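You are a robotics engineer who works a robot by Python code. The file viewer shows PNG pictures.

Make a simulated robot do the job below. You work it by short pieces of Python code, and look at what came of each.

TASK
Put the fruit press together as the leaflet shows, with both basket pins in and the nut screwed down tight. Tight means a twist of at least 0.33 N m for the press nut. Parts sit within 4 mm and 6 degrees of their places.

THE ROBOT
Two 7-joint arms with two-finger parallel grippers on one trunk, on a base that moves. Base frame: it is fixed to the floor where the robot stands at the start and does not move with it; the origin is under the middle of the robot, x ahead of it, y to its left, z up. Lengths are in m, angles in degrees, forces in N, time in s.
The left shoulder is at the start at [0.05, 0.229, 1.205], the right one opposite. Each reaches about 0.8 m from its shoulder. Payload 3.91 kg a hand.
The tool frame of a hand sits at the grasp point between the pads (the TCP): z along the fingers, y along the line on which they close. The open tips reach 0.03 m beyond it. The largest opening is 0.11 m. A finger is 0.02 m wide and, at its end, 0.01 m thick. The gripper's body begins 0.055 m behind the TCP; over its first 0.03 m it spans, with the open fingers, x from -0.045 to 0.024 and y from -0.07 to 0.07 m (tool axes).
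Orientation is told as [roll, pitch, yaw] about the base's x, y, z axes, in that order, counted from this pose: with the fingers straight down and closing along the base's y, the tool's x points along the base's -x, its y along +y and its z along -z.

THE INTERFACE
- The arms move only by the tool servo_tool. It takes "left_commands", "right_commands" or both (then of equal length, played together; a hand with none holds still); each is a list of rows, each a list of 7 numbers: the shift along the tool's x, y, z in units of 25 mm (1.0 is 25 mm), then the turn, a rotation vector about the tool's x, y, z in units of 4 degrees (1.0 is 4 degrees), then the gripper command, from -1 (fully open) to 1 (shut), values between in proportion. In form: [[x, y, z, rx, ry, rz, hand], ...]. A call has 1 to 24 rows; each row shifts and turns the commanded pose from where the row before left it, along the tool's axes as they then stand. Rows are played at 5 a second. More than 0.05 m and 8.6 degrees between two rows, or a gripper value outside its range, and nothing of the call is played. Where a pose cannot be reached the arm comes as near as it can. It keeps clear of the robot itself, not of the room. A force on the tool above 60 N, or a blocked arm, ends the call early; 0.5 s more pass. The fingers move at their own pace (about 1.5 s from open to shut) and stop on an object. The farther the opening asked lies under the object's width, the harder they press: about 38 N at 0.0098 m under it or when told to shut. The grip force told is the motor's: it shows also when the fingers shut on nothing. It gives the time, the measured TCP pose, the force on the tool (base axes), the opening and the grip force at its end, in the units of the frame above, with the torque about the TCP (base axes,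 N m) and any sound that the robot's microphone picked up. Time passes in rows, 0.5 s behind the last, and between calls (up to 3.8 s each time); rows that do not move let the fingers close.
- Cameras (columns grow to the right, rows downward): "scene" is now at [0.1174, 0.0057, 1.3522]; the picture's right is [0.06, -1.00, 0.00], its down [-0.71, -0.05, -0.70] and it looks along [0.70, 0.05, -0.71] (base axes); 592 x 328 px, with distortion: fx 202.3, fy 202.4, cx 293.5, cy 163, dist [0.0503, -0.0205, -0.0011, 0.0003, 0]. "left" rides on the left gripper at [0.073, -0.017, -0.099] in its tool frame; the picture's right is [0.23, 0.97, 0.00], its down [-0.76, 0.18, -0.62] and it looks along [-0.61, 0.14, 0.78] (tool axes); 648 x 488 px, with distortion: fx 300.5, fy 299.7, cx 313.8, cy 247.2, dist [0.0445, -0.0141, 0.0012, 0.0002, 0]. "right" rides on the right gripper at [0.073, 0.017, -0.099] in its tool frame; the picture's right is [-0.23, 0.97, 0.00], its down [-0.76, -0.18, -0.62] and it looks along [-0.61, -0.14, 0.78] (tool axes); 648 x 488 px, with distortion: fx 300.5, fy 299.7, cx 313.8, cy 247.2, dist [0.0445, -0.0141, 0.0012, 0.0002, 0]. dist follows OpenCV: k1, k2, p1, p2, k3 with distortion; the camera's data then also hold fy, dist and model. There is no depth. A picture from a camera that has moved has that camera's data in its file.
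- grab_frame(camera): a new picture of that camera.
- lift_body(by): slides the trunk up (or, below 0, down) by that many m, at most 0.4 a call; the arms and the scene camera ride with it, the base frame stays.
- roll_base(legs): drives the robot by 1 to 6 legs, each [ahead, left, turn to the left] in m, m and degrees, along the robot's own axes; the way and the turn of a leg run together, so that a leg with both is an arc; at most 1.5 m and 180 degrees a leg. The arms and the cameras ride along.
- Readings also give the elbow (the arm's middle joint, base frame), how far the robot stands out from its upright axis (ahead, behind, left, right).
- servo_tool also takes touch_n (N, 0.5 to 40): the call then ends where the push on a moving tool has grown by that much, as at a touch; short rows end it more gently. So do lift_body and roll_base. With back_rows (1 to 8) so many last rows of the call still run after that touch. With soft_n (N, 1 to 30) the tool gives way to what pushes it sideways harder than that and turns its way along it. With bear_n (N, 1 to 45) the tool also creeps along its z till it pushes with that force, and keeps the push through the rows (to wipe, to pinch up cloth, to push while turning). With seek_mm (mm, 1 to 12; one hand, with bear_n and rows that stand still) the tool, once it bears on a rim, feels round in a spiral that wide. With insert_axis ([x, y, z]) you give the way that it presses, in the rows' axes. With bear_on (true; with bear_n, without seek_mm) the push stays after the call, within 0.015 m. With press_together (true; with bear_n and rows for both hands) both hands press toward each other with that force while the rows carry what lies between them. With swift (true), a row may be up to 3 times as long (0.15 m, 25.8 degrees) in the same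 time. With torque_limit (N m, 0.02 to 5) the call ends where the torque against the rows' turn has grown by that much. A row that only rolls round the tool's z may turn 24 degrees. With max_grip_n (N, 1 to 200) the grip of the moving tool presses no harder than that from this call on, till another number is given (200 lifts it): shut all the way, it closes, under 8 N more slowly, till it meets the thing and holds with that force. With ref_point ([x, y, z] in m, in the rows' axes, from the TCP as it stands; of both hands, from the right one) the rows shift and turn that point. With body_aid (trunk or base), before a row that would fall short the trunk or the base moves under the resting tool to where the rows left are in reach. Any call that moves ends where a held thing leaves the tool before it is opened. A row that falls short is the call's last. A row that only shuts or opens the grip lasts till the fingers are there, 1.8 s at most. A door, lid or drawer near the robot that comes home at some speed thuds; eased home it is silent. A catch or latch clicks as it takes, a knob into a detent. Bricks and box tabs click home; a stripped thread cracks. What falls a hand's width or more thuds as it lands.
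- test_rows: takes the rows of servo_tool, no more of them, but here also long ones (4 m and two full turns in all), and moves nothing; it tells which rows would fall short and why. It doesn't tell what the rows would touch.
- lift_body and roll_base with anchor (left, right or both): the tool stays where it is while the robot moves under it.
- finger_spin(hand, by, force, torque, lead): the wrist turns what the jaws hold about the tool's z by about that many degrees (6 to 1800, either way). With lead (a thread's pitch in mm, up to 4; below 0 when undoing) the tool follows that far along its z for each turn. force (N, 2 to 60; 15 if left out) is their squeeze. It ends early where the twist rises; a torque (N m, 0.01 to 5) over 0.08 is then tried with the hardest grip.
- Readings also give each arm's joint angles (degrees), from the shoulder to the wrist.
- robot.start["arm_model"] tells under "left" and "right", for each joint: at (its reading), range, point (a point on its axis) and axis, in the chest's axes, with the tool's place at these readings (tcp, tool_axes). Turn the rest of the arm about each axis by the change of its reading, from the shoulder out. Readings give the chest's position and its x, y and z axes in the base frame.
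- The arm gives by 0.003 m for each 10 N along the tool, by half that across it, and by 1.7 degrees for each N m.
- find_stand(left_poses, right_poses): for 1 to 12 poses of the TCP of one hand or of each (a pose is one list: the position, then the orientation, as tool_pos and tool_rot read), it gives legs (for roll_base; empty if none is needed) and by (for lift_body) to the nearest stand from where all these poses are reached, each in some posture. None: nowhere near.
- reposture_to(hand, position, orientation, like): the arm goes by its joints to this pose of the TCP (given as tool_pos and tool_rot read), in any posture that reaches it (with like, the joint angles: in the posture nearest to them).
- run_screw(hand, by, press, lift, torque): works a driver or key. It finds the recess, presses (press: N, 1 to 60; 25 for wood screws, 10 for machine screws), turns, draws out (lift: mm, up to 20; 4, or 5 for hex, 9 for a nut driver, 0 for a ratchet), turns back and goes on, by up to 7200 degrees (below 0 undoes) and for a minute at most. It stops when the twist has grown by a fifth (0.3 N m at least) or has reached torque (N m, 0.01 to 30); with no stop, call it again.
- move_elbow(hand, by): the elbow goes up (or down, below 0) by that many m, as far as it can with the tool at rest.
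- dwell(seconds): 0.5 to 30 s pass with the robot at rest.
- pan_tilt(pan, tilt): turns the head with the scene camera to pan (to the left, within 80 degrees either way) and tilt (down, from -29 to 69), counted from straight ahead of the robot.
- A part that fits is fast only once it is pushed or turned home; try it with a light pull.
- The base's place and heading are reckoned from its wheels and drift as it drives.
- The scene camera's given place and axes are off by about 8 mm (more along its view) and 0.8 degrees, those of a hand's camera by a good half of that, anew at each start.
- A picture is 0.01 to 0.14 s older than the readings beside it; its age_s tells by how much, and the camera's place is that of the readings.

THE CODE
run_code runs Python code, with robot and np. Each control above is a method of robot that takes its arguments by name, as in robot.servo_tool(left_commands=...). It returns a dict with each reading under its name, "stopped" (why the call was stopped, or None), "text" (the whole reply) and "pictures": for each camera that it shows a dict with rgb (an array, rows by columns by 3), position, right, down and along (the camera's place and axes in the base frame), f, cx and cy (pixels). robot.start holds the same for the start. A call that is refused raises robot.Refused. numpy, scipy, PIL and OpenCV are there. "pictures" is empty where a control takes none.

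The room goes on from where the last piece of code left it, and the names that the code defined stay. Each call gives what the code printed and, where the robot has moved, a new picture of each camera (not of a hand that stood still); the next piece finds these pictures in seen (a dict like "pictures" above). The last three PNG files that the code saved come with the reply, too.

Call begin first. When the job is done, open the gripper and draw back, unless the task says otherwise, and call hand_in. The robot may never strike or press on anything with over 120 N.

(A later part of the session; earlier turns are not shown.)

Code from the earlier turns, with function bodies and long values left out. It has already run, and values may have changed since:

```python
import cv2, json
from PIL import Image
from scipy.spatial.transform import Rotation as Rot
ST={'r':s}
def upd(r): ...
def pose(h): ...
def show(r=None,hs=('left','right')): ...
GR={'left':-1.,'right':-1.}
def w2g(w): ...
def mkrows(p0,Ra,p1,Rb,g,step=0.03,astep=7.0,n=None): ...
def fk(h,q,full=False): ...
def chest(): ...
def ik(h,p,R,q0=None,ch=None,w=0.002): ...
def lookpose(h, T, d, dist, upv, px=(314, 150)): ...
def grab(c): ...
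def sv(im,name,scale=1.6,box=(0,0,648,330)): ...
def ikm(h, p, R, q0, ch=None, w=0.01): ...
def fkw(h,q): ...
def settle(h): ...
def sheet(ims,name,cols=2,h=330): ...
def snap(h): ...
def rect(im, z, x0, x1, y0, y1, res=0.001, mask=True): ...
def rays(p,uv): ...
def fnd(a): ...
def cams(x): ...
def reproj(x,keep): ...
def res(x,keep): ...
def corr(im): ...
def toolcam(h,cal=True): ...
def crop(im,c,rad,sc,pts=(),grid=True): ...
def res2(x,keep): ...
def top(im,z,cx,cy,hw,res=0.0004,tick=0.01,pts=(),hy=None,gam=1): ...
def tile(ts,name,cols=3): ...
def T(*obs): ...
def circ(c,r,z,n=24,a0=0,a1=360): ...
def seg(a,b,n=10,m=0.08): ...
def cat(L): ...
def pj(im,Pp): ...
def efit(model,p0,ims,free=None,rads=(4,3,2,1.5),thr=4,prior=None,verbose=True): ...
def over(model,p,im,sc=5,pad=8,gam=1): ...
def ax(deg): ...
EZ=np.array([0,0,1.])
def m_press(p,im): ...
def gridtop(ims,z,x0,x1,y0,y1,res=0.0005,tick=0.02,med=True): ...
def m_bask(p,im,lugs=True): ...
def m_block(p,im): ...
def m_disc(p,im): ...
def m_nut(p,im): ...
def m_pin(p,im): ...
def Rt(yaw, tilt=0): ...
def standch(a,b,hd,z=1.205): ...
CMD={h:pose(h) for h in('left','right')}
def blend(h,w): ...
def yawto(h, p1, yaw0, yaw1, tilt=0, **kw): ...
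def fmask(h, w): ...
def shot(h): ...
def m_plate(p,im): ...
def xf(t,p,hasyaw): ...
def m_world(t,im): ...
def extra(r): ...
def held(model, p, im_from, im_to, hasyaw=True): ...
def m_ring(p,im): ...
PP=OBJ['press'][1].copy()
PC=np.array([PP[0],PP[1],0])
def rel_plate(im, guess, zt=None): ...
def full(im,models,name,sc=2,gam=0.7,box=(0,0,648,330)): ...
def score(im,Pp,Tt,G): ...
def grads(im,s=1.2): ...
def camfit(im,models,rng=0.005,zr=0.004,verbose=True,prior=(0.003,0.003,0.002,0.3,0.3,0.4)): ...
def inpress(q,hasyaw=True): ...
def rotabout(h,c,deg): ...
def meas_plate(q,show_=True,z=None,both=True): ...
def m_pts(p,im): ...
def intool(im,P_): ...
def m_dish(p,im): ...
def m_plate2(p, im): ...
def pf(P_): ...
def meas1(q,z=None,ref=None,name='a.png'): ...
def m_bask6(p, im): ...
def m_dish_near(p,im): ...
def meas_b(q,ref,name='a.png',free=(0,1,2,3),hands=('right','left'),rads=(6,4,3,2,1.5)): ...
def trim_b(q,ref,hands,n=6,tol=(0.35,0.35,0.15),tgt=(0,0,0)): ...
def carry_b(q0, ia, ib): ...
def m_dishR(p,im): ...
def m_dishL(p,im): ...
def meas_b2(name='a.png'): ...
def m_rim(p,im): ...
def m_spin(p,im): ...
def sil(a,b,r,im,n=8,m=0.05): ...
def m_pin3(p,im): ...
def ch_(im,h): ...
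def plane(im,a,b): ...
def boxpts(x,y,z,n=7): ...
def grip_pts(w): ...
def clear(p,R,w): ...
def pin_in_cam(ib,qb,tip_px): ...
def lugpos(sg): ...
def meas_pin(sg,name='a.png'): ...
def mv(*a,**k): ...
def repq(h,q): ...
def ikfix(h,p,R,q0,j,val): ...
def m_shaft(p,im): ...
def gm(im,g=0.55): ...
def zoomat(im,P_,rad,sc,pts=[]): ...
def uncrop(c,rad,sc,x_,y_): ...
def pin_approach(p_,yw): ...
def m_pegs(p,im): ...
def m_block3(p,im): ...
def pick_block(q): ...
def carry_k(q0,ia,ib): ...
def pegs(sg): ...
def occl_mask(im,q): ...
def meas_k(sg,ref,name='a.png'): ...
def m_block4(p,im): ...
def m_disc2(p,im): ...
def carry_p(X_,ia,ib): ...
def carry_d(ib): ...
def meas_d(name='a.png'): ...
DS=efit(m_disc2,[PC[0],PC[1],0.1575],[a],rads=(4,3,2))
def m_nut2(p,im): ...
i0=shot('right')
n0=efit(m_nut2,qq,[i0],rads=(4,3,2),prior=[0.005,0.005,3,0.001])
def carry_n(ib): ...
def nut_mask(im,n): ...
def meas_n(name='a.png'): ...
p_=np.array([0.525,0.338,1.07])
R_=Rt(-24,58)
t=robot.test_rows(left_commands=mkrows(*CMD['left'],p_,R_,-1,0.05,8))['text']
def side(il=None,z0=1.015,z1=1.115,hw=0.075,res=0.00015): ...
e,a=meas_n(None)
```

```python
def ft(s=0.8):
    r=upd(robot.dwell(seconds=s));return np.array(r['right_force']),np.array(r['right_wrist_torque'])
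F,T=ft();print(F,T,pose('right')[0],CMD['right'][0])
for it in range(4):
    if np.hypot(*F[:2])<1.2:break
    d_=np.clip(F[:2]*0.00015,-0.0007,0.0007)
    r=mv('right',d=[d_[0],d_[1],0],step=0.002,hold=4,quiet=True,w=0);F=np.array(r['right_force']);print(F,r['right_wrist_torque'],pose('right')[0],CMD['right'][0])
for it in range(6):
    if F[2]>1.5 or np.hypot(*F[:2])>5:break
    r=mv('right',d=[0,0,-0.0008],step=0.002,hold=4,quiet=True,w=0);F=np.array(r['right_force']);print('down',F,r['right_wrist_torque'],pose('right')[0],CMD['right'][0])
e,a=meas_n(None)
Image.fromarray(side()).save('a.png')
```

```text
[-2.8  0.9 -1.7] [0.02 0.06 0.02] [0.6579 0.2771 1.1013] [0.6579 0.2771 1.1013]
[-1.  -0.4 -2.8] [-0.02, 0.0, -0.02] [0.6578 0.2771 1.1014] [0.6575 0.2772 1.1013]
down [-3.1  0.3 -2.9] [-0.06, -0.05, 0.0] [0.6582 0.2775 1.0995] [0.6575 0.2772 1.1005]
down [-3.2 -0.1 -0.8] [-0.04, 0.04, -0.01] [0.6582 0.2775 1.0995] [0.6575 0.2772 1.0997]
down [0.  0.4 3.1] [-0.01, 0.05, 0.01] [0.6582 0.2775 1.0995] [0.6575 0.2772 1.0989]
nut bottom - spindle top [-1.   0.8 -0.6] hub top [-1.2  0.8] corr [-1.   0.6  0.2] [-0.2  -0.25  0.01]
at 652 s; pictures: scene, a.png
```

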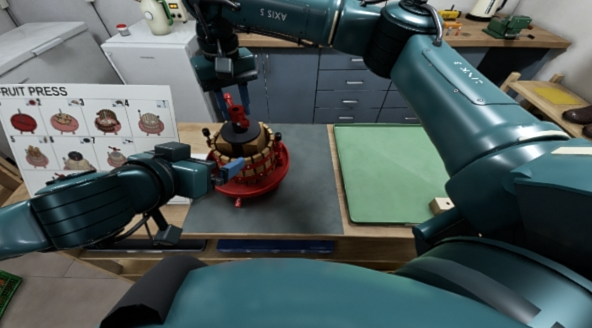

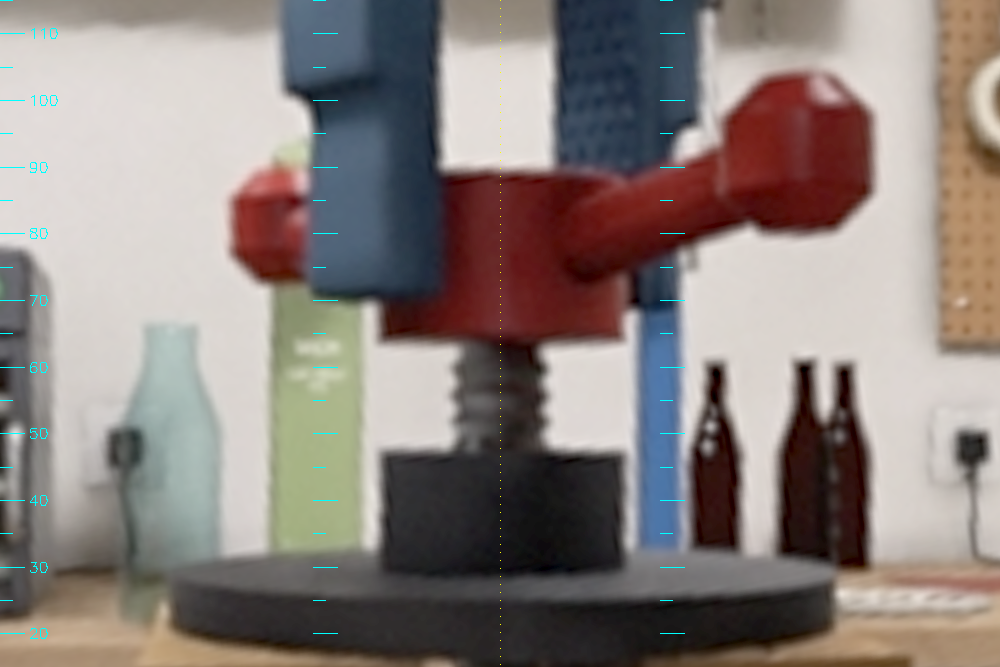

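```python
def yaw_now(): return ST['r']['right_tool_rot'][2]
TURN=[0.0]
def turn(deg,fz=2.0,lim=0.25,per=6.0,hold=3,pitch=0.004,corr_=True):
    r=ST['r'];F=np.array(r['right_force']);p0,Ra=CMD['right'];y0=yaw_now()
    d=np.zeros(3)
    if corr_:
        d[:2]=np.clip(F[:2]*0.00010,-0.0006,0.0006)*(np.hypot(*F[:2])>1.5);d[2]=np.clip((F[2]-fz)*0.00018,-0.0008,0.0008)
    d[2]-=deg/360*pitch
    Rb=Rot.from_euler('z',-deg,degrees=True).as_matrix()@Ra
    rows=mkrows(p0,Ra,p0+d,Rb,GR['right'],0.02,per)+[[0,0,0,0,0,0,GR['right']]]*hold
    r=upd(robot.servo_tool(right_commands=rows,torque_limit=lim))
    if r['stopped']: CMD['right']=pose('right');print('   >>',extra(r))
    else:
        CMD['right']=(p0+d,Rb)
        if extra(r):print('   >>',extra(r))
    TURN[0]+=-((yaw_now()-y0+180)%360-180)
    print('turned %.0f'%TURN[0],r['right_tool_pos'],r['right_tool_rot'],'F',r['right_force'],'T',r['right_wrist_torque'],'j7',r['right_joint angles'][6])
    return r
for k in range(3):
    r=turn(30,per=5)
    if r['stopped'] or np.abs(r['right_force']).max()>10:break
e,a=meas_n(None)
Image.fromarray(side()).save('a.png')
```

```text
turned 30 [0.6582, 0.2775, 1.0991] [-0.1, 0.1, -10.2] F [0.2, -0.3, 3.1] T [-0.01, 0.03, 0.01] j7 -99.1
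turned 60 [0.658, 0.2781, 1.1005] [-0.2, 0.1, -40.0] F [-1.1, 0.2, 0.0] T [-0.03, -0.02, -0.02] j7 -69.3
turned 90 [0.658, 0.2781, 1.1002] [-0.1, 0.2, -69.7] F [-0.9, -2.5, 2.6] T [0.02, -0.01, 0.02] j7 -39.5
nut bottom - spindle top [-0.8  0.6 -1.4] hub top [-1.   0.8] corr [-0.8  0.6 -0.5] [-0.06 -0.32 -0.13]
at 658 s; pictures: scene, right, a.png
```

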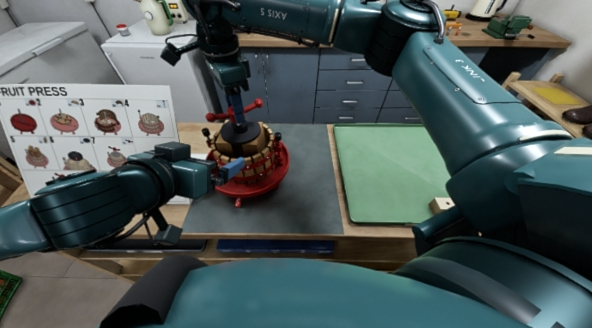

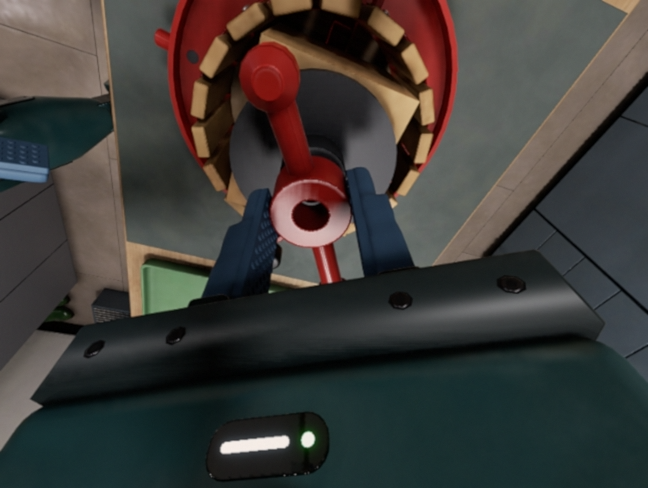

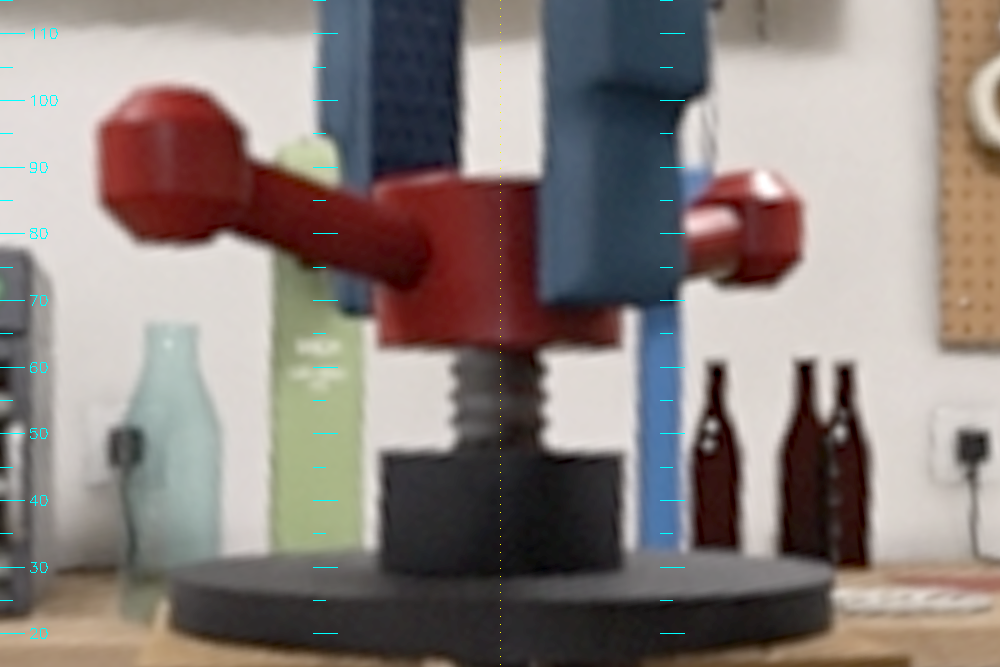

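```python
for k in range(6):
    r=turn(30,per=6,fz=1.0)
    if r['stopped'] or np.abs(r['right_force']).max()>10:break
e,a=meas_n(None)
Image.fromarray(side()).save('a.png')
```

```text
turned 120 [0.6584, 0.2776, 1.099] [-0.1, 0.1, -99.8] F [1.1, 0.9, -0.2] T [0.09, 0.31, -0.01] j7 -9.4
turned 150 [0.6584, 0.2776, 1.0987] [-0.1, 0.1, -129.9] F [-0.3, -0.6, -2.3] T [0.06, 0.23, -0.03] j7 20.6
turned 180 [0.6573, 0.2781, 1.099] [0.1, 0.3, -160.2] F [1.2, 0.3, 3.2] T [0.02, 0.28, 0.02] j7 51.0
turned 210 [0.6572, 0.2782, 1.0986] [0.0, 0.5, 170.0] F [0.9, -0.9, 2.9] T [0.06, 0.23, 0.05] j7 80.7
turned 240 [0.6571, 0.278, 1.0967] [-0.1, 0.6, 140.2] F [-2.6, 0.1, 0.1] T [0.07, 0.3, -0.03] j7 110.5
turned 270 [0.6571, 0.2781, 1.0964] [0.0, 0.6, 109.9] F [-1.7, 1.3, -0.9] T [-0.21, 0.4, -0.04] j7 140.4
nut bottom - spindle top [-0.6  0.1 -3.5] hub top [-0.6  0.3] corr [ 0.4 -0.7  1. ] [-0.15 -0.1  -0.21]
at 668 s; pictures: scene, right, a.png
```

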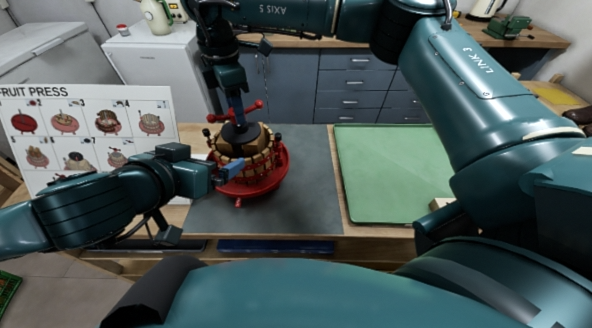

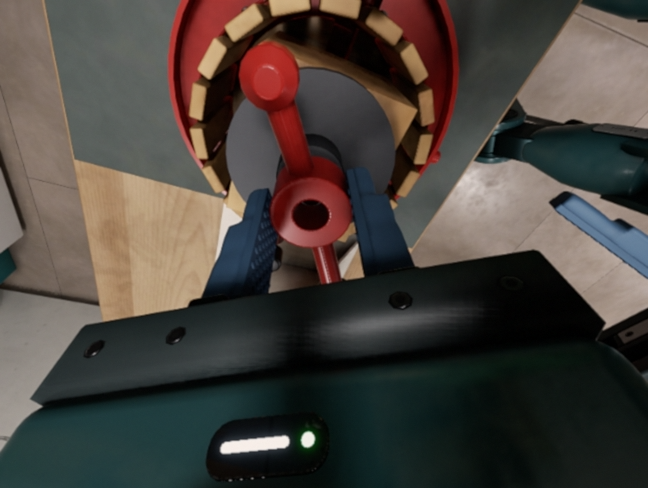

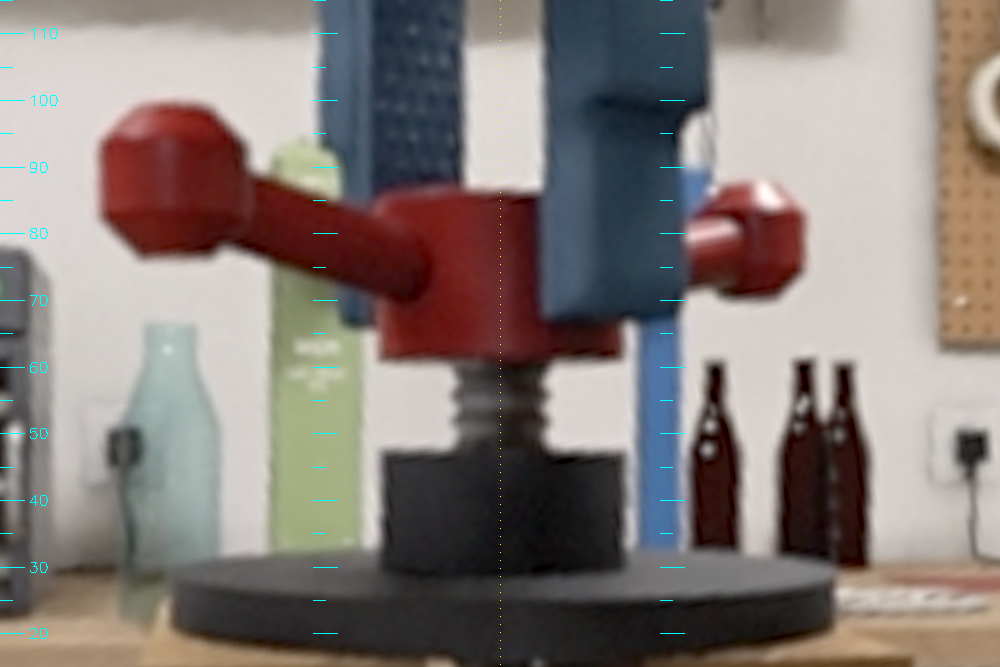

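```python
r=mv('right',d=[0,0,0.0015],step=0.001,hold=4,w=0)
pull=r['right_force'][2]
r=mv('right',d=[0,0,-0.001],step=0.001,hold=2,w=0,quiet=True)
assert pull<-4.0,'not fast'
def regrip(back=180,name=None):
    global n0,i0
    im=shot('right');n,_=carry_n(im);y0=yaw_now();p0=pose('right')[0]
    mv('right',g=w2g(0.054),hold=3,quiet=True,w=0)
    CMD['right']=(CMD['right'][0],CMD['right'][1])
    r=mv('right',d=[0,0,0.035],step=0.01,hold=1,quiet=True,touch_n=5,w=0)
    assert not r['stopped']
    y=np.degrees(np.arctan2(CMD['right'][1][1,1],CMD['right'][1][0,1]))-90
    for k in(1,2): r=mv('right',np.r_[p0[:2],p0[2]+0.035],Rt(y+back*k/2),astep=8.4,hold=k-1,quiet=True,w=0)
    n[2]+=180
    im=shot('right');n=efit(m_nut2,n,[im],rads=(6,4,3,2),prior=[0.003,0.003,3,0.001],verbose=False);e=intool(im,[n[0],n[1],0.8869+n[3]]);e1=e.copy()
    assert np.abs(e[:2]).max()<0.004
    r=mv('right',d=im['tR']@[e[0]*0.7,e[1]*0.7,e[2]-0.013],step=0.006,hold=2,quiet=True,touch_n=4,w=0)
    assert not r['stopped']
    for it in range(3):
        im=shot('right');n=efit(m_nut2,n,[im],rads=(4,3,2),prior=[0.003,0.003,3,0.001],verbose=False);e=intool(im,[n[0],n[1],0.8869+n[3]])
        if np.abs(e[:2]).max()<0.0006 or it==2:break
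        mv('right',d=im['tR']@[e[0]*0.6,e[1]*0.6,0],step=0.002,hold=2,quiet=True,w=0)
    r=mv('right',g=w2g(0.022),hold=6,quiet=True,w=0)
    i0=shot('right');n0=efit(m_nut2,n,[i0],rads=(4,3,2),prior=[0.003,0.003,3,0.001],verbose=False)
    print('regrip: above',(e1*1e3).round(1),'open',(e*1e3).round(1),'shut',(intool(i0,[n0[0],n0[1],0.8869+n0[3]])*1e3).round(1),'yaw',yaw_now(),round((n0[2]-yaw_now()+90)%180-90,1),'F',r['right_force'],'T',r['right_wrist_torque'],'w',r['right_width'],'j7',r['right_joint angles'][6])
    if name: full(i0,[(m_nut2,n0)],name,3,box=(150,0,500,310))
regrip(name='b.png')
Image.fromarray(side()).save('a.png')
```

```text
t 669.4 stopped: None
  right [0.6571, 0.2781, 1.0964] [0.0, 0.6, 109.9] F [-2.3, 0.9, -1.9] T [-0.19, 0.38, -0.04] w 0.0375 g 38.1 J [102.5, 21.5, -94.9, 77.7, -79.1, 92.6, 140.4]
Traceback (most recent call last):
  File "code150", line 4, in <module>
    assert pull<-4.0,'not fast'
           ^^^^^^^^^
AssertionError: not fast
at 670 s; pictures: scene
```

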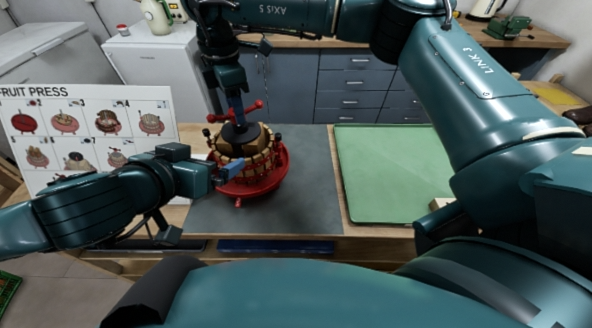

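```python
print(CMD['right'][0])
pk=CMD['right'][0].copy()
for k in range(5):
    r=mv('right',d=[0,0,0.001],step=0.001,hold=4,w=0)
    if r['right_force'][2]<-6:break
Image.fromarray(side()).save('a.png')
print(CMD['right'][0])
```

```text
[0.6571 0.277  1.0965]
t 671.2 stopped: None
  right [0.6571, 0.2781, 1.0964] [0.0, 0.6, 109.9] F [-1.6, 0.9, -0.1] T [-0.18, 0.4, 0.03] w 0.0375 g 37.7 J [103.7, 21.4, -96.2, 77.5, -77.8, 92.0, 140.1]
t 672.3 stopped: None
  right [0.6571, 0.2781, 1.0964] [0.0, 0.6, 109.9] F [1.3, 1.5, -2.4] T [-0.16, 0.47, 0.0] w 0.0375 g 37.5 J [103.7, 21.4, -96.2, 77.7, -77.8, 92.0, 140.2]
t 673.4 stopped: None
  right [0.6571, 0.2781, 1.0964] [0.0, 0.6, 109.9] F [1.0, 1.4, -4.7] T [-0.18, 0.47, 0.01] w 0.0375 g 38.4 J [103.8, 21.4, -96.2, 77.7, -77.8, 92.0, 140.3]
   !! off by [-0.      0.0011 -0.0041]
t 674.5 stopped: None
  right [0.6571, 0.2781, 1.0964] [0.0, 0.6, 110.0] F [-1.4, 1.1, -8.4] T [-0.25, 0.18, -0.01] w 0.0375 g 37.7 J [103.8, 21.4, -96.2, 77.8, -77.7, 92.0, 140.3]
[0.6571 0.277  1.1005]
at 675 s; pictures: scene, a.png
```

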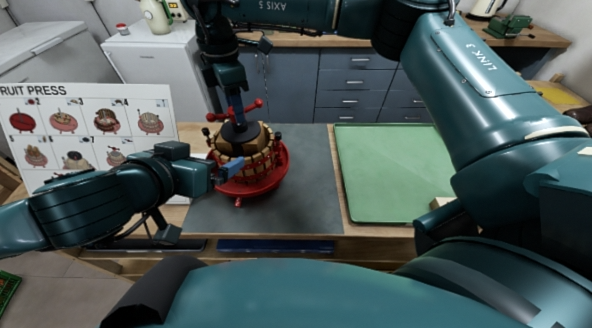

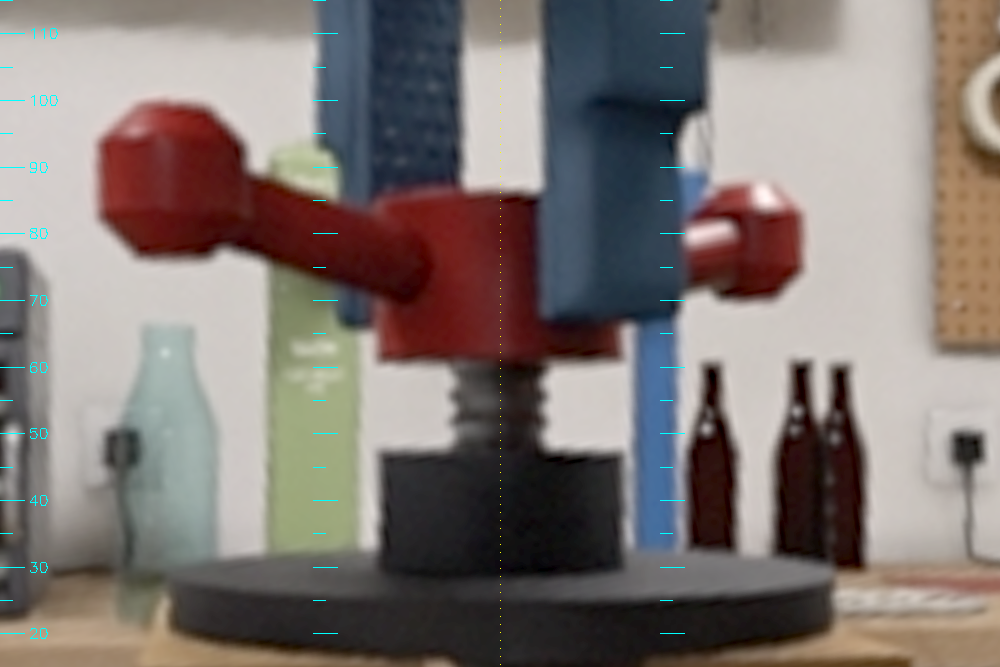

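```python
r=mv('right',d=[0,0,-0.0035],step=0.002,hold=3,w=0)
def regrip(back=180,name=None):
    global n0,i0
    im=shot('right');n,_=carry_n(im);y0=yaw_now();p0=pose('right')[0]
    mv('right',g=w2g(0.054),hold=3,quiet=True,w=0)
    r=mv('right',d=[0,0,0.035],step=0.01,hold=1,quiet=True,touch_n=5,w=0)
    assert not r['stopped']
    pz=CMD['right'][0].copy();pz[2]=p0[2]+0.035
    for k in(1,2): r=mv('right',pz,Rt(y0+back*k/2),astep=8.4,hold=2*(k-1),quiet=True,w=0)
    n[2]+=180
    im=shot('right');n=efit(m_nut2,n,[im],rads=(6,4,3,2),prior=[0.003,0.003,3,0.001],verbose=False);e=intool(im,[n[0],n[1],0.8869+n[3]]);e1=e.copy()
    assert np.abs(e[:2]).max()<0.004 and abs(e[2]-0.048)<0.005,e
    r=mv('right',d=im['tR']@[e[0]*0.7,e[1]*0.7,e[2]-0.013],step=0.006,hold=2,quiet=True,touch_n=4,w=0)
    assert not r['stopped']
    for it in range(3):
        im=shot('right');n=efit(m_nut2,n,[im],rads=(4,3,2),prior=[0.003,0.003,3,0.001],verbose=False);e=intool(im,[n[0],n[1],0.8869+n[3]])
        if np.abs(e[:2]).max()<0.0006 or it==2:break
        mv('right',d=im['tR']@[e[0]*0.6,e[1]*0.6,0],step=0.002,hold=2,quiet=True,w=0)
    r=mv('right',g=w2g(0.022),hold=6,quiet=True,w=0)
    i0=shot('right');n0=efit(m_nut2,n,[i0],rads=(4,3,2),prior=[0.003,0.003,3,0.001],verbose=False)
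    print('regrip: above',(e1*1e3).round(1),'open',(e*1e3).round(1),'shut',(intool(i0,[n0[0],n0[1],0.8869+n0[3]])*1e3).round(1),'yaw',yaw_now(),round((n0[2]-yaw_now()+90)%180-90,1),'F',r['right_force'],'T',r['right_wrist_torque'],'w',r['right_width'],'j7',r['right_joint angles'][6])
    if name: full(i0,[(m_nut2,n0)],name,3,box=(150,0,500,310))
regrip(name='b.png')
Image.fromarray(side()).save('a.png')
```

```text
t 675.6 stopped: None
  right [0.6571, 0.2781, 1.0964] [0.0, 0.6, 109.9] F [1.4, 0.2, 0.2] T [-0.26, 0.23, -0.04] w 0.0375 g 37.9 J [103.7, 21.4, -96.2, 77.7, -77.8, 92.0, 140.2]
regrip: above [-1.4 -0.6 47.8] open [ 0.6  0.3 12.8] shut [ 0.9  0.  11.9] yaw -69.9 0.2 F [-0.8, -0.4, 0.9] T [0.0, 0.0, 0.02] w 0.0374 j7 -39.1
at 689 s; pictures: scene, right, b.png, a.png
```

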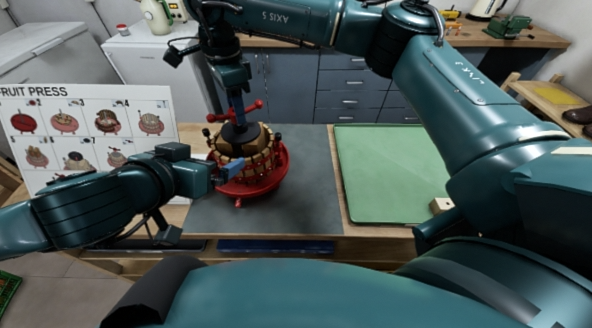

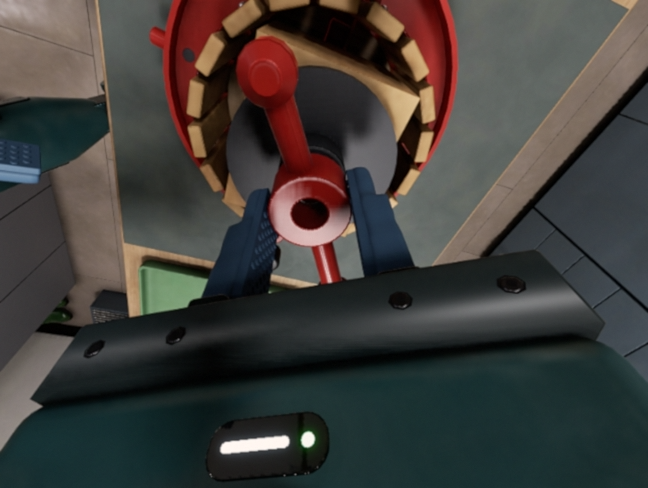

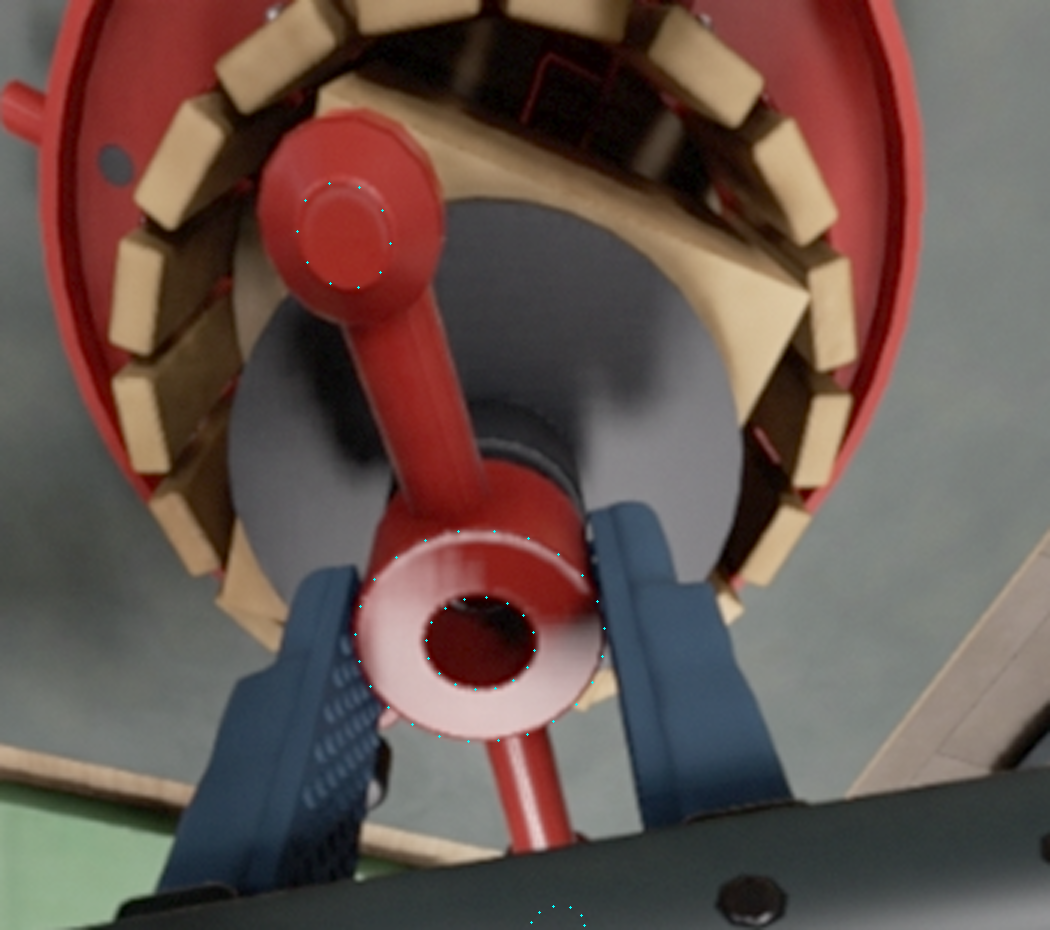

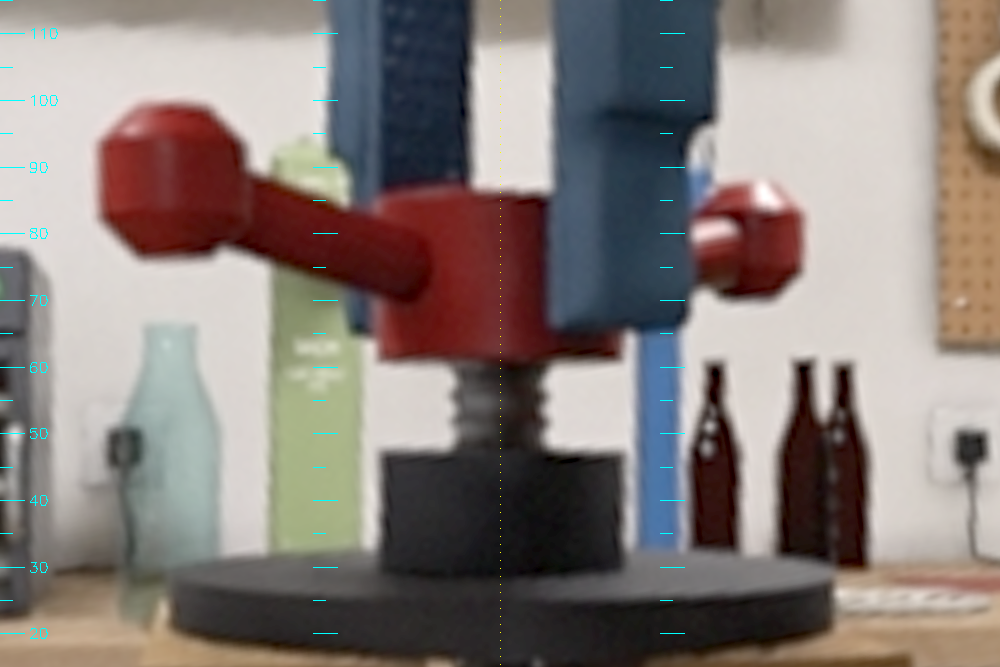

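```python
def turn(deg,fz=1.0,lim=0.25,per=6.0,hold=3,pitch=0.004,corr_=True):
    r=ST['r'];F=np.array(r['right_force']);p0,Ra=CMD['right'];y0=yaw_now()
    ec=intool(i0,[n0[0],n0[1],0.8869+n0[3]]);ec[2]=0;ec[1]=0;ec=Ra@ec
    Q=Rot.from_euler('z',-deg,degrees=True).as_matrix();d=ec-Q@ec;d[2]=0
    if corr_:
        d[:2]+=np.clip(F[:2]*0.00010,-0.0006,0.0006)*(np.hypot(*F[:2])>1.5);d[2]=np.clip((F[2]-fz)*0.00018,-0.0008,0.0008)
    d[2]-=deg/360*pitch;Rb=Q@Ra
    rows=mkrows(p0,Ra,p0+d,Rb,GR['right'],0.02,per)+[[0,0,0,0,0,0,GR['right']]]*hold
    r=upd(robot.servo_tool(right_commands=rows,torque_limit=lim))
    if r['stopped']: CMD['right']=pose('right');print('   >>',extra(r))
    else:
        CMD['right']=(p0+d,Rb)
        if extra(r):print('   >>',extra(r))
    TURN[0]+=-((yaw_now()-y0+180)%360-180)
    print('turned %.0f'%TURN[0],r['right_tool_pos'],r['right_tool_rot'],'F',r['right_force'],'T',r['right_wrist_torque'],'j7',r['right_joint angles'][6])
    return r
def stroke(n=4,deg=45,**kw):
    for k in range(n):
        r=turn(deg,**kw)
        if r['stopped'] or np.abs(r['right_force']).max()>10 or abs(r['right_wrist_torque'][2])>0.15: return False
    return True
for s_ in range(2):
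    if not stroke(per=7.5):break
    regrip()
Image.fromarray(side()).save('a.png')
```

```text
turned 315 [0.6574, 0.2758, 1.0958] [0.3, 0.0, -115.3] F [2.3, -1.6, 1.1] T [0.05, -0.01, 0.02] j7 6.4
turned 360 [0.6559, 0.2773, 1.095] [0.1, 0.0, -160.0] F [1.3, 2.4, 3.2] T [-0.03, 0.03, 0.05] j7 51.3
turned 406 [0.656, 0.2788, 1.0937] [0.2, 0.0, 154.5] F [0.1, 0.4, -0.3] T [-0.02, 0.0, 0.0] j7 96.4
turned 450 [0.6579, 0.2805, 1.0937] [0.1, 0.0, 109.7] F [1.4, 2.7, 0.7] T [-0.01, 0.28, 0.09] j7 141.0
   !! off by [ 0.0016  0.0037 -0.0017]
regrip: above [-2.4 -0.6 47. ] open [-0.2  1.7 13.3] shut [ 0.   0.2 11.9] yaw -70.3 0.3 F [1.8, 0.9, -0.1] T [0.0, 0.02, 0.0] w 0.0375 j7 -38.4
turned 496 [0.6577, 0.2763, 1.0925] [0.3, -0.1, -115.4] F [3.0, 3.2, 0.0] T [-0.04, 0.07, 0.03] j7 6.8
turned 540 [0.6573, 0.2768, 1.092] [0.1, 0.0, -160.4] F [2.2, 2.2, 2.6] T [-0.07, 0.1, 0.03] j7 51.6
turned 585 [0.6569, 0.2788, 1.0914] [0.2, 0.1, 155.0] F [0.2, 3.9, 0.5] T [0.01, 0.24, 0.0] j7 96.2
turned 630 [0.6576, 0.2798, 1.0924] [0.1, 0.1, 109.7] F [0.2, 4.8, -0.5] T [0.02, 0.21, 0.08] j7 141.5
   !! off by [ 0.0004  0.0041 -0.0001]
regrip: above [ 0.5  1.2 46.2] open [ 0.2 -0.4 16.7] shut [ 1.1 -0.6 16.4] yaw -70.4 -0.3 F [-0.7, -1.5, 0.0] T [-0.02, 0.04, 0.02] w 0.0375 j7 -38.6
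at 733 s; pictures: scene, a.png
```

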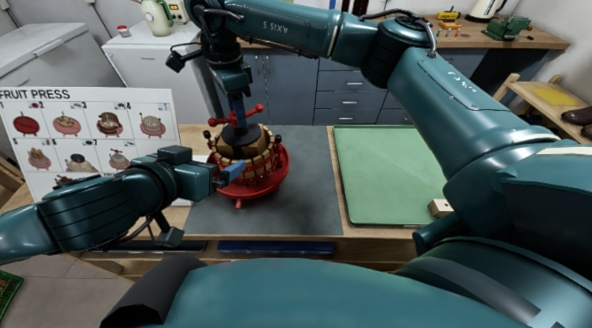

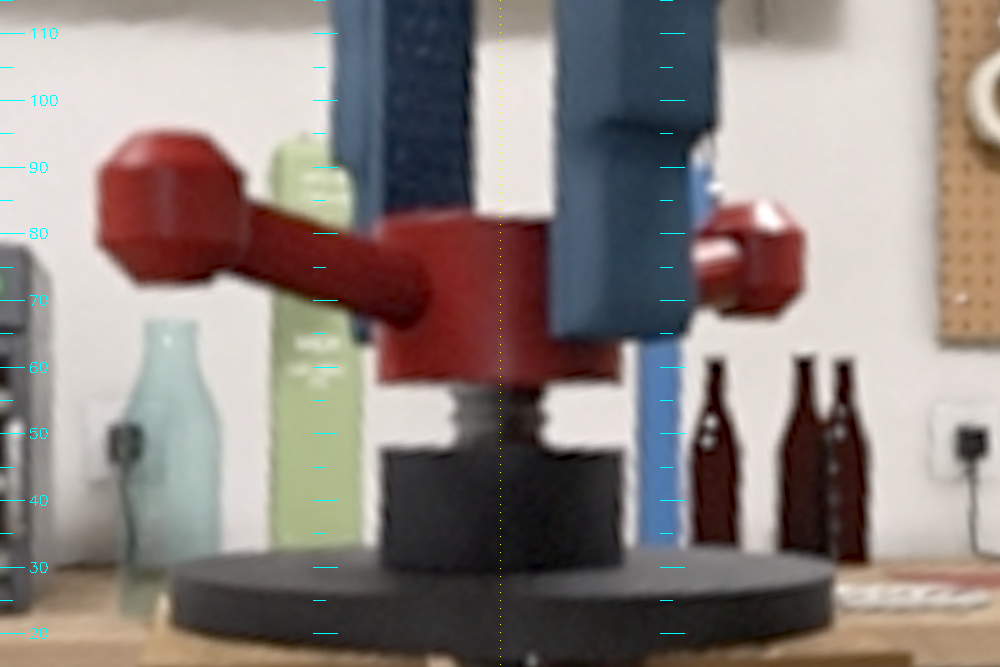

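```python
for s_ in range(3):
    if not stroke(per=7.5):break
    regrip()
e,a=meas_n('b.png');show()
Image.fromarray(side()).save('a.png')
```

```text
turned 675 [0.6561, 0.2758, 1.0928] [0.1, 0.0, -115.3] F [-4.1, -2.5, 0.0] T [-0.01, -0.02, 0.06] j7 6.7
turned 720 [0.6545, 0.2764, 1.0933] [0.2, -0.1, -160.2] F [-2.8, 0.0, 2.8] T [-0.04, 0.03, 0.07] j7 51.7
turned 765 [0.6556, 0.2784, 1.092] [0.1, 0.0, 154.7] F [-3.8, 3.5, 0.2] T [-0.07, 0.03, 0.06] j7 96.7
turned 810 [0.657, 0.2802, 1.092] [0.1, 0.2, 109.6] F [-0.5, 4.2, 0.9] T [0.01, 0.32, 0.07] j7 141.7
regrip: above [-1.8  0.2 48.5] open [ 0.7 -0.5 14.4] shut [ 0.8  0.  13.2] yaw -71.0 0.7 F [-0.6, -0.5, 0.2] T [0.0, 0.02, -0.02] w 0.0374 j7 -37.8
turned 855 [0.6564, 0.2767, 1.0888] [0.4, -0.2, -115.8] F [-4.8, 0.4, -0.2] T [0.0, -0.05, 0.07] j7 7.3
turned 900 [0.6553, 0.2763, 1.0886] [0.3, 0.2, -160.5] F [-1.9, 2.2, -0.5] T [-0.29, 0.02, 0.02] j7 52.2
turned 945 [0.6563, 0.2791, 1.088] [0.2, 0.0, 154.5] F [-3.9, 1.0, 1.3] T [-0.18, 0.34, 0.04] j7 96.8
turned 990 [0.6568, 0.2807, 1.0878] [0.1, 0.1, 109.3] F [-2.7, 1.8, 0.7] T [0.03, 0.31, -0.01] j7 142.0
regrip: above [-1.3  0.6 47. ] open [ 0.4  0.3 12.3] shut [ 0.3 -0.5 12.5] yaw -71.2 1.0 F [-2.2, -0.8, 0.3] T [-0.05, 0.05, 0.03] w 0.0373 j7 -37.6
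turned 1035 [0.6556, 0.2778, 1.0861] [0.2, -0.2, -116.0] F [0.0, -2.9, 0.4] T [0.03, 0.06, -0.02] j7 7.3
turned 1080 [0.656, 0.2781, 1.0859] [0.2, -0.2, -160.7] F [0.0, 0.0, 2.5] T [0.0, 0.02, 0.02] j7 52.2
turned 1125 [0.6562, 0.2783, 1.0847] [0.1, 0.0, 154.1] F [1.7, 2.8, 0.4] T [-0.04, -0.01, 0.04] j7 97.4
turned 1170 [0.6562, 0.2798, 1.0849] [0.1, 0.1, 109.0] F [-0.3, 2.1, 1.0] T [0.06, 0.27, 0.07] j7 142.3
regrip: above [-1.1  0.2 44.7] open [ 0.1  0.3 13.1] shut [ 0.7 -0.3 12.3] yaw -71.4 1.2 F [1.4, 0.0, -0.4] T [0.0, -0.03, -0.01] w 0.0374 j7 -37.3
nut bottom - spindle top [ -1.4   0.1 -14.7] hub top [-1.5  0.1] corr [-0.5  1.5 -0.3] [-0.12 -0.34 -0.08]
t 796.6 stopped: None
  left [0.5243, 0.3377, 1.0701] [0.4, -58.0, -24.5] F [-0.6, -0.8, 0.6] T [0.01, 0.0, 0.01] w 0.11 g 0.1 J [73.5, 37.6, -85.9, 135.2, -155.2, 66.4, -112.9]
  right [0.6573, 0.2765, 1.086] [0.1, -0.3, -71.4] F [1.4, 0.0, -0.4] T [0.0, -0.03, -0.01] w 0.0374 g 37.8 J [90.2, 21.9, -80.3, 79.0, -92.0, 99.7, -37.3]
at 797 s; pictures: scene, right, b.png, a.png
```

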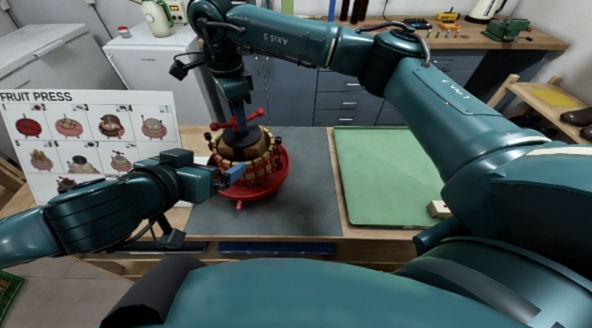

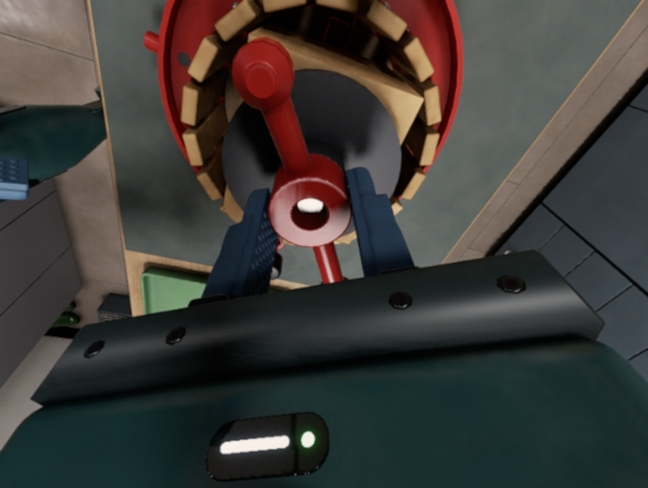

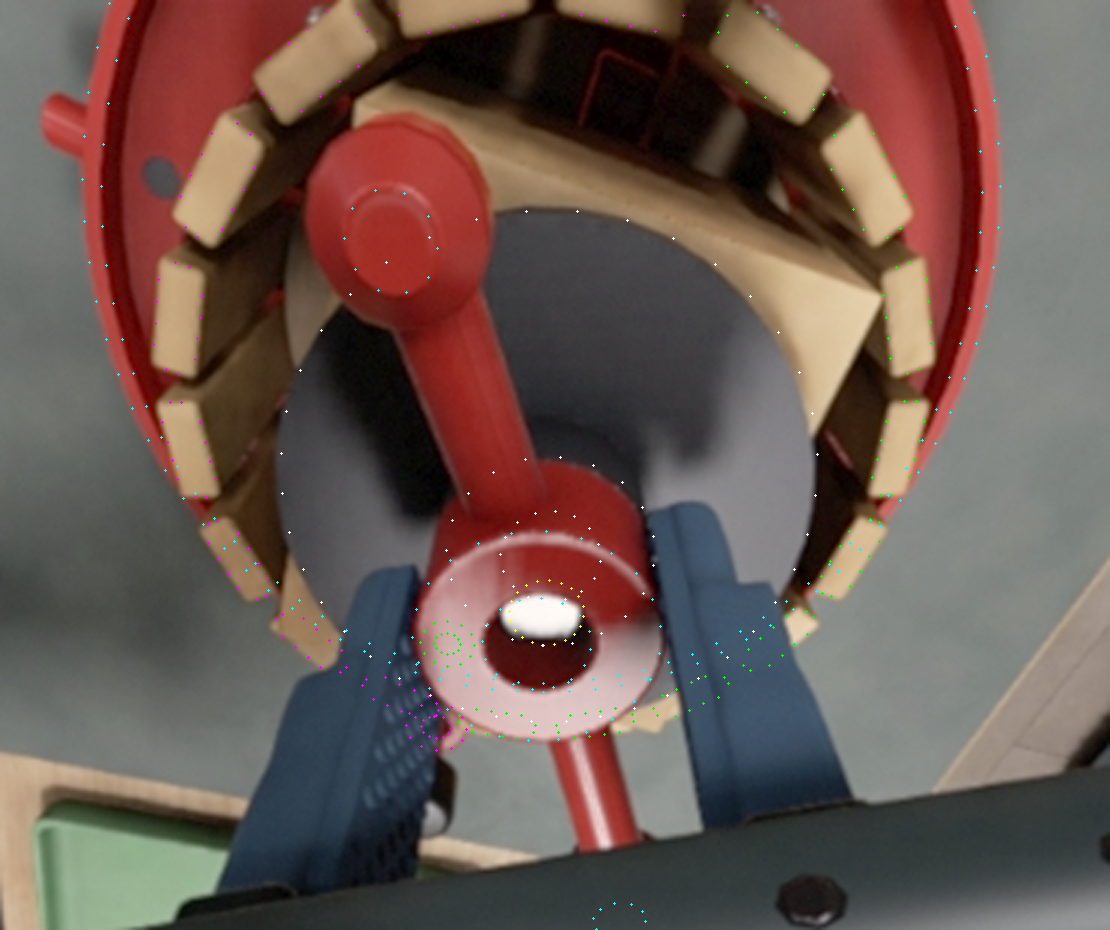

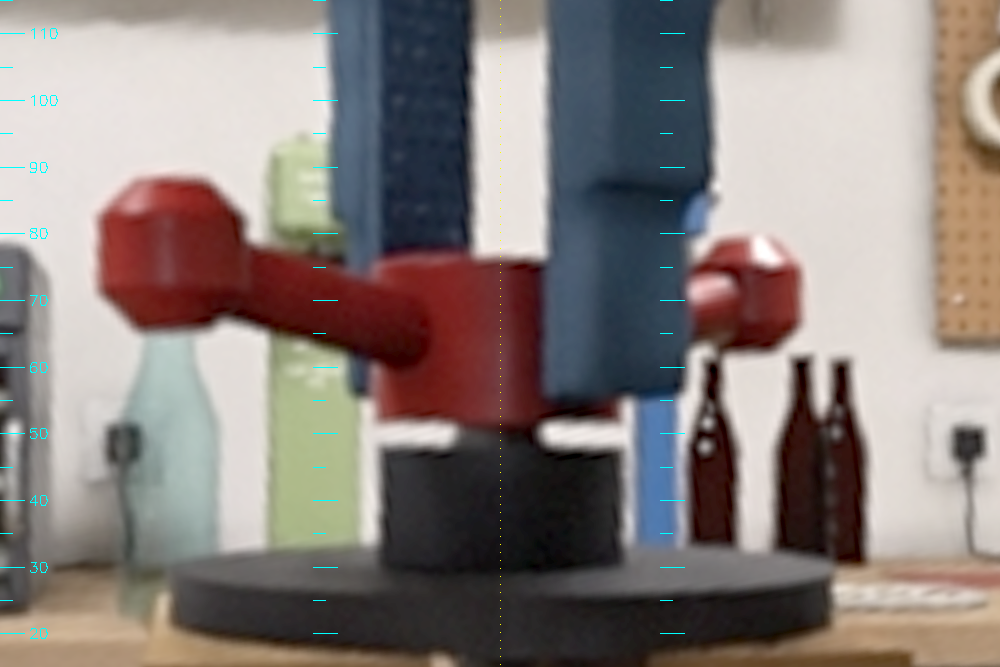

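```python
if stroke(per=6,lim=0.2): regrip()
Image.fromarray(side()).save('a.png')
```

```text
turned 1215 [0.6579, 0.2759, 1.0849] [0.2, -0.2, -116.4] F [-0.8, -2.8, -0.5] T [-0.3, 0.05, -0.05] j7 7.8
turned 1260 [0.6559, 0.2762, 1.0843] [0.2, -0.1, -161.5] F [0.8, -0.4, 0.5] T [0.01, 0.0, -0.03] j7 53.0
turned 1305 [0.6574, 0.2786, 1.0844] [0.1, 0.0, 153.6] F [-1.3, 3.9, 0.0] T [0.02, 0.26, 0.05] j7 97.9
turned 1350 [0.6564, 0.2797, 1.0835] [0.1, 0.0, 108.8] F [-1.0, 3.9, -0.5] T [0.06, 0.33, 0.04] j7 142.4
   !! off by [-0.0001  0.0003 -0.0051]
regrip: above [-0.7  0.5 43.4] open [-0.3  0.3 13.9] shut [-0.3 -0.6 13.5] yaw -71.4 1.5 F [0.6, 0.6, -0.4] T [0.0, 0.01, 0.0] w 0.0379 j7 -37.1
at 819 s; pictures: scene, a.png
```

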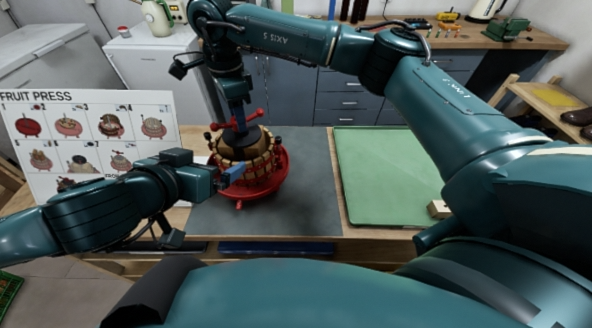

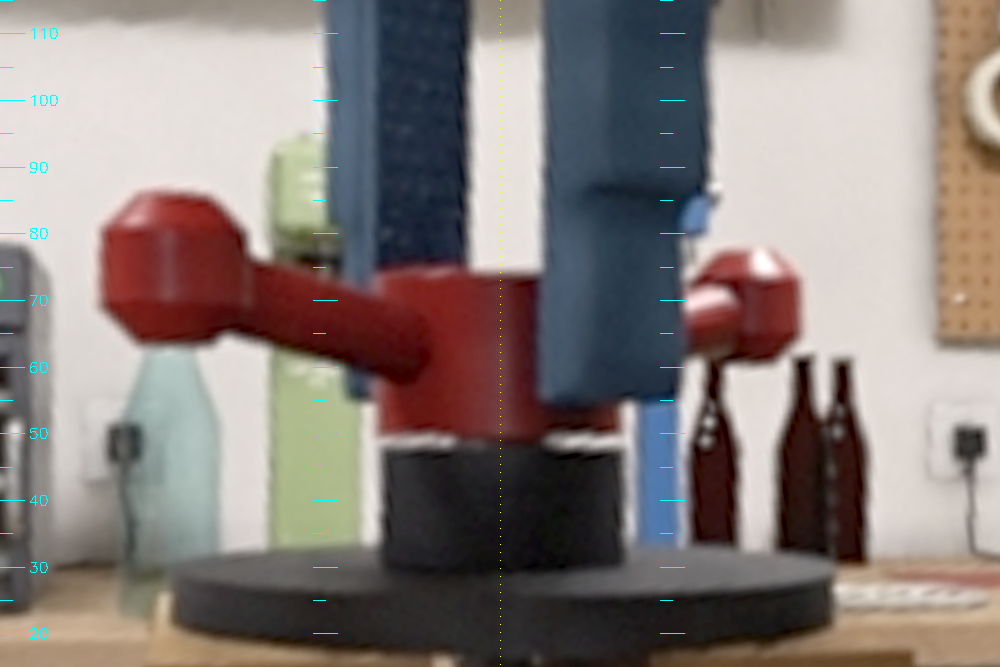

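```python
if stroke(n=4,deg=27.5,per=4,lim=0.2): regrip()
Image.fromarray(side()).save('a.png')
```

```text
turned 1378 [0.6581, 0.2776, 1.085] [0.2, -0.1, -99.2] F [0.9, 2.8, -0.1] T [0.0, -0.03, 0.06] j7 -9.4
turned 1405 [0.6578, 0.2778, 1.0847] [0.2, -0.1, -126.4] F [-2.7, 0.1, 2.6] T [-0.01, 0.02, 0.04] j7 17.8
turned 1432 [0.6573, 0.2777, 1.0846] [0.2, -0.1, -153.9] F [-3.4, 0.8, 2.0] T [0.0, -0.05, 0.01] j7 45.2
   >> ['stopped in row 8 (right hand): the torque grew by the amount asked; the commanded pose is now the measured one']
turned 1457 [0.6572, 0.2779, 1.0843] [0.1, 0.1, -179.1] F [-1.6, 1.5, -0.3] T [-0.14, -0.14, -0.23] j7 70.5
at 827 s; pictures: scene, right, a.png
```

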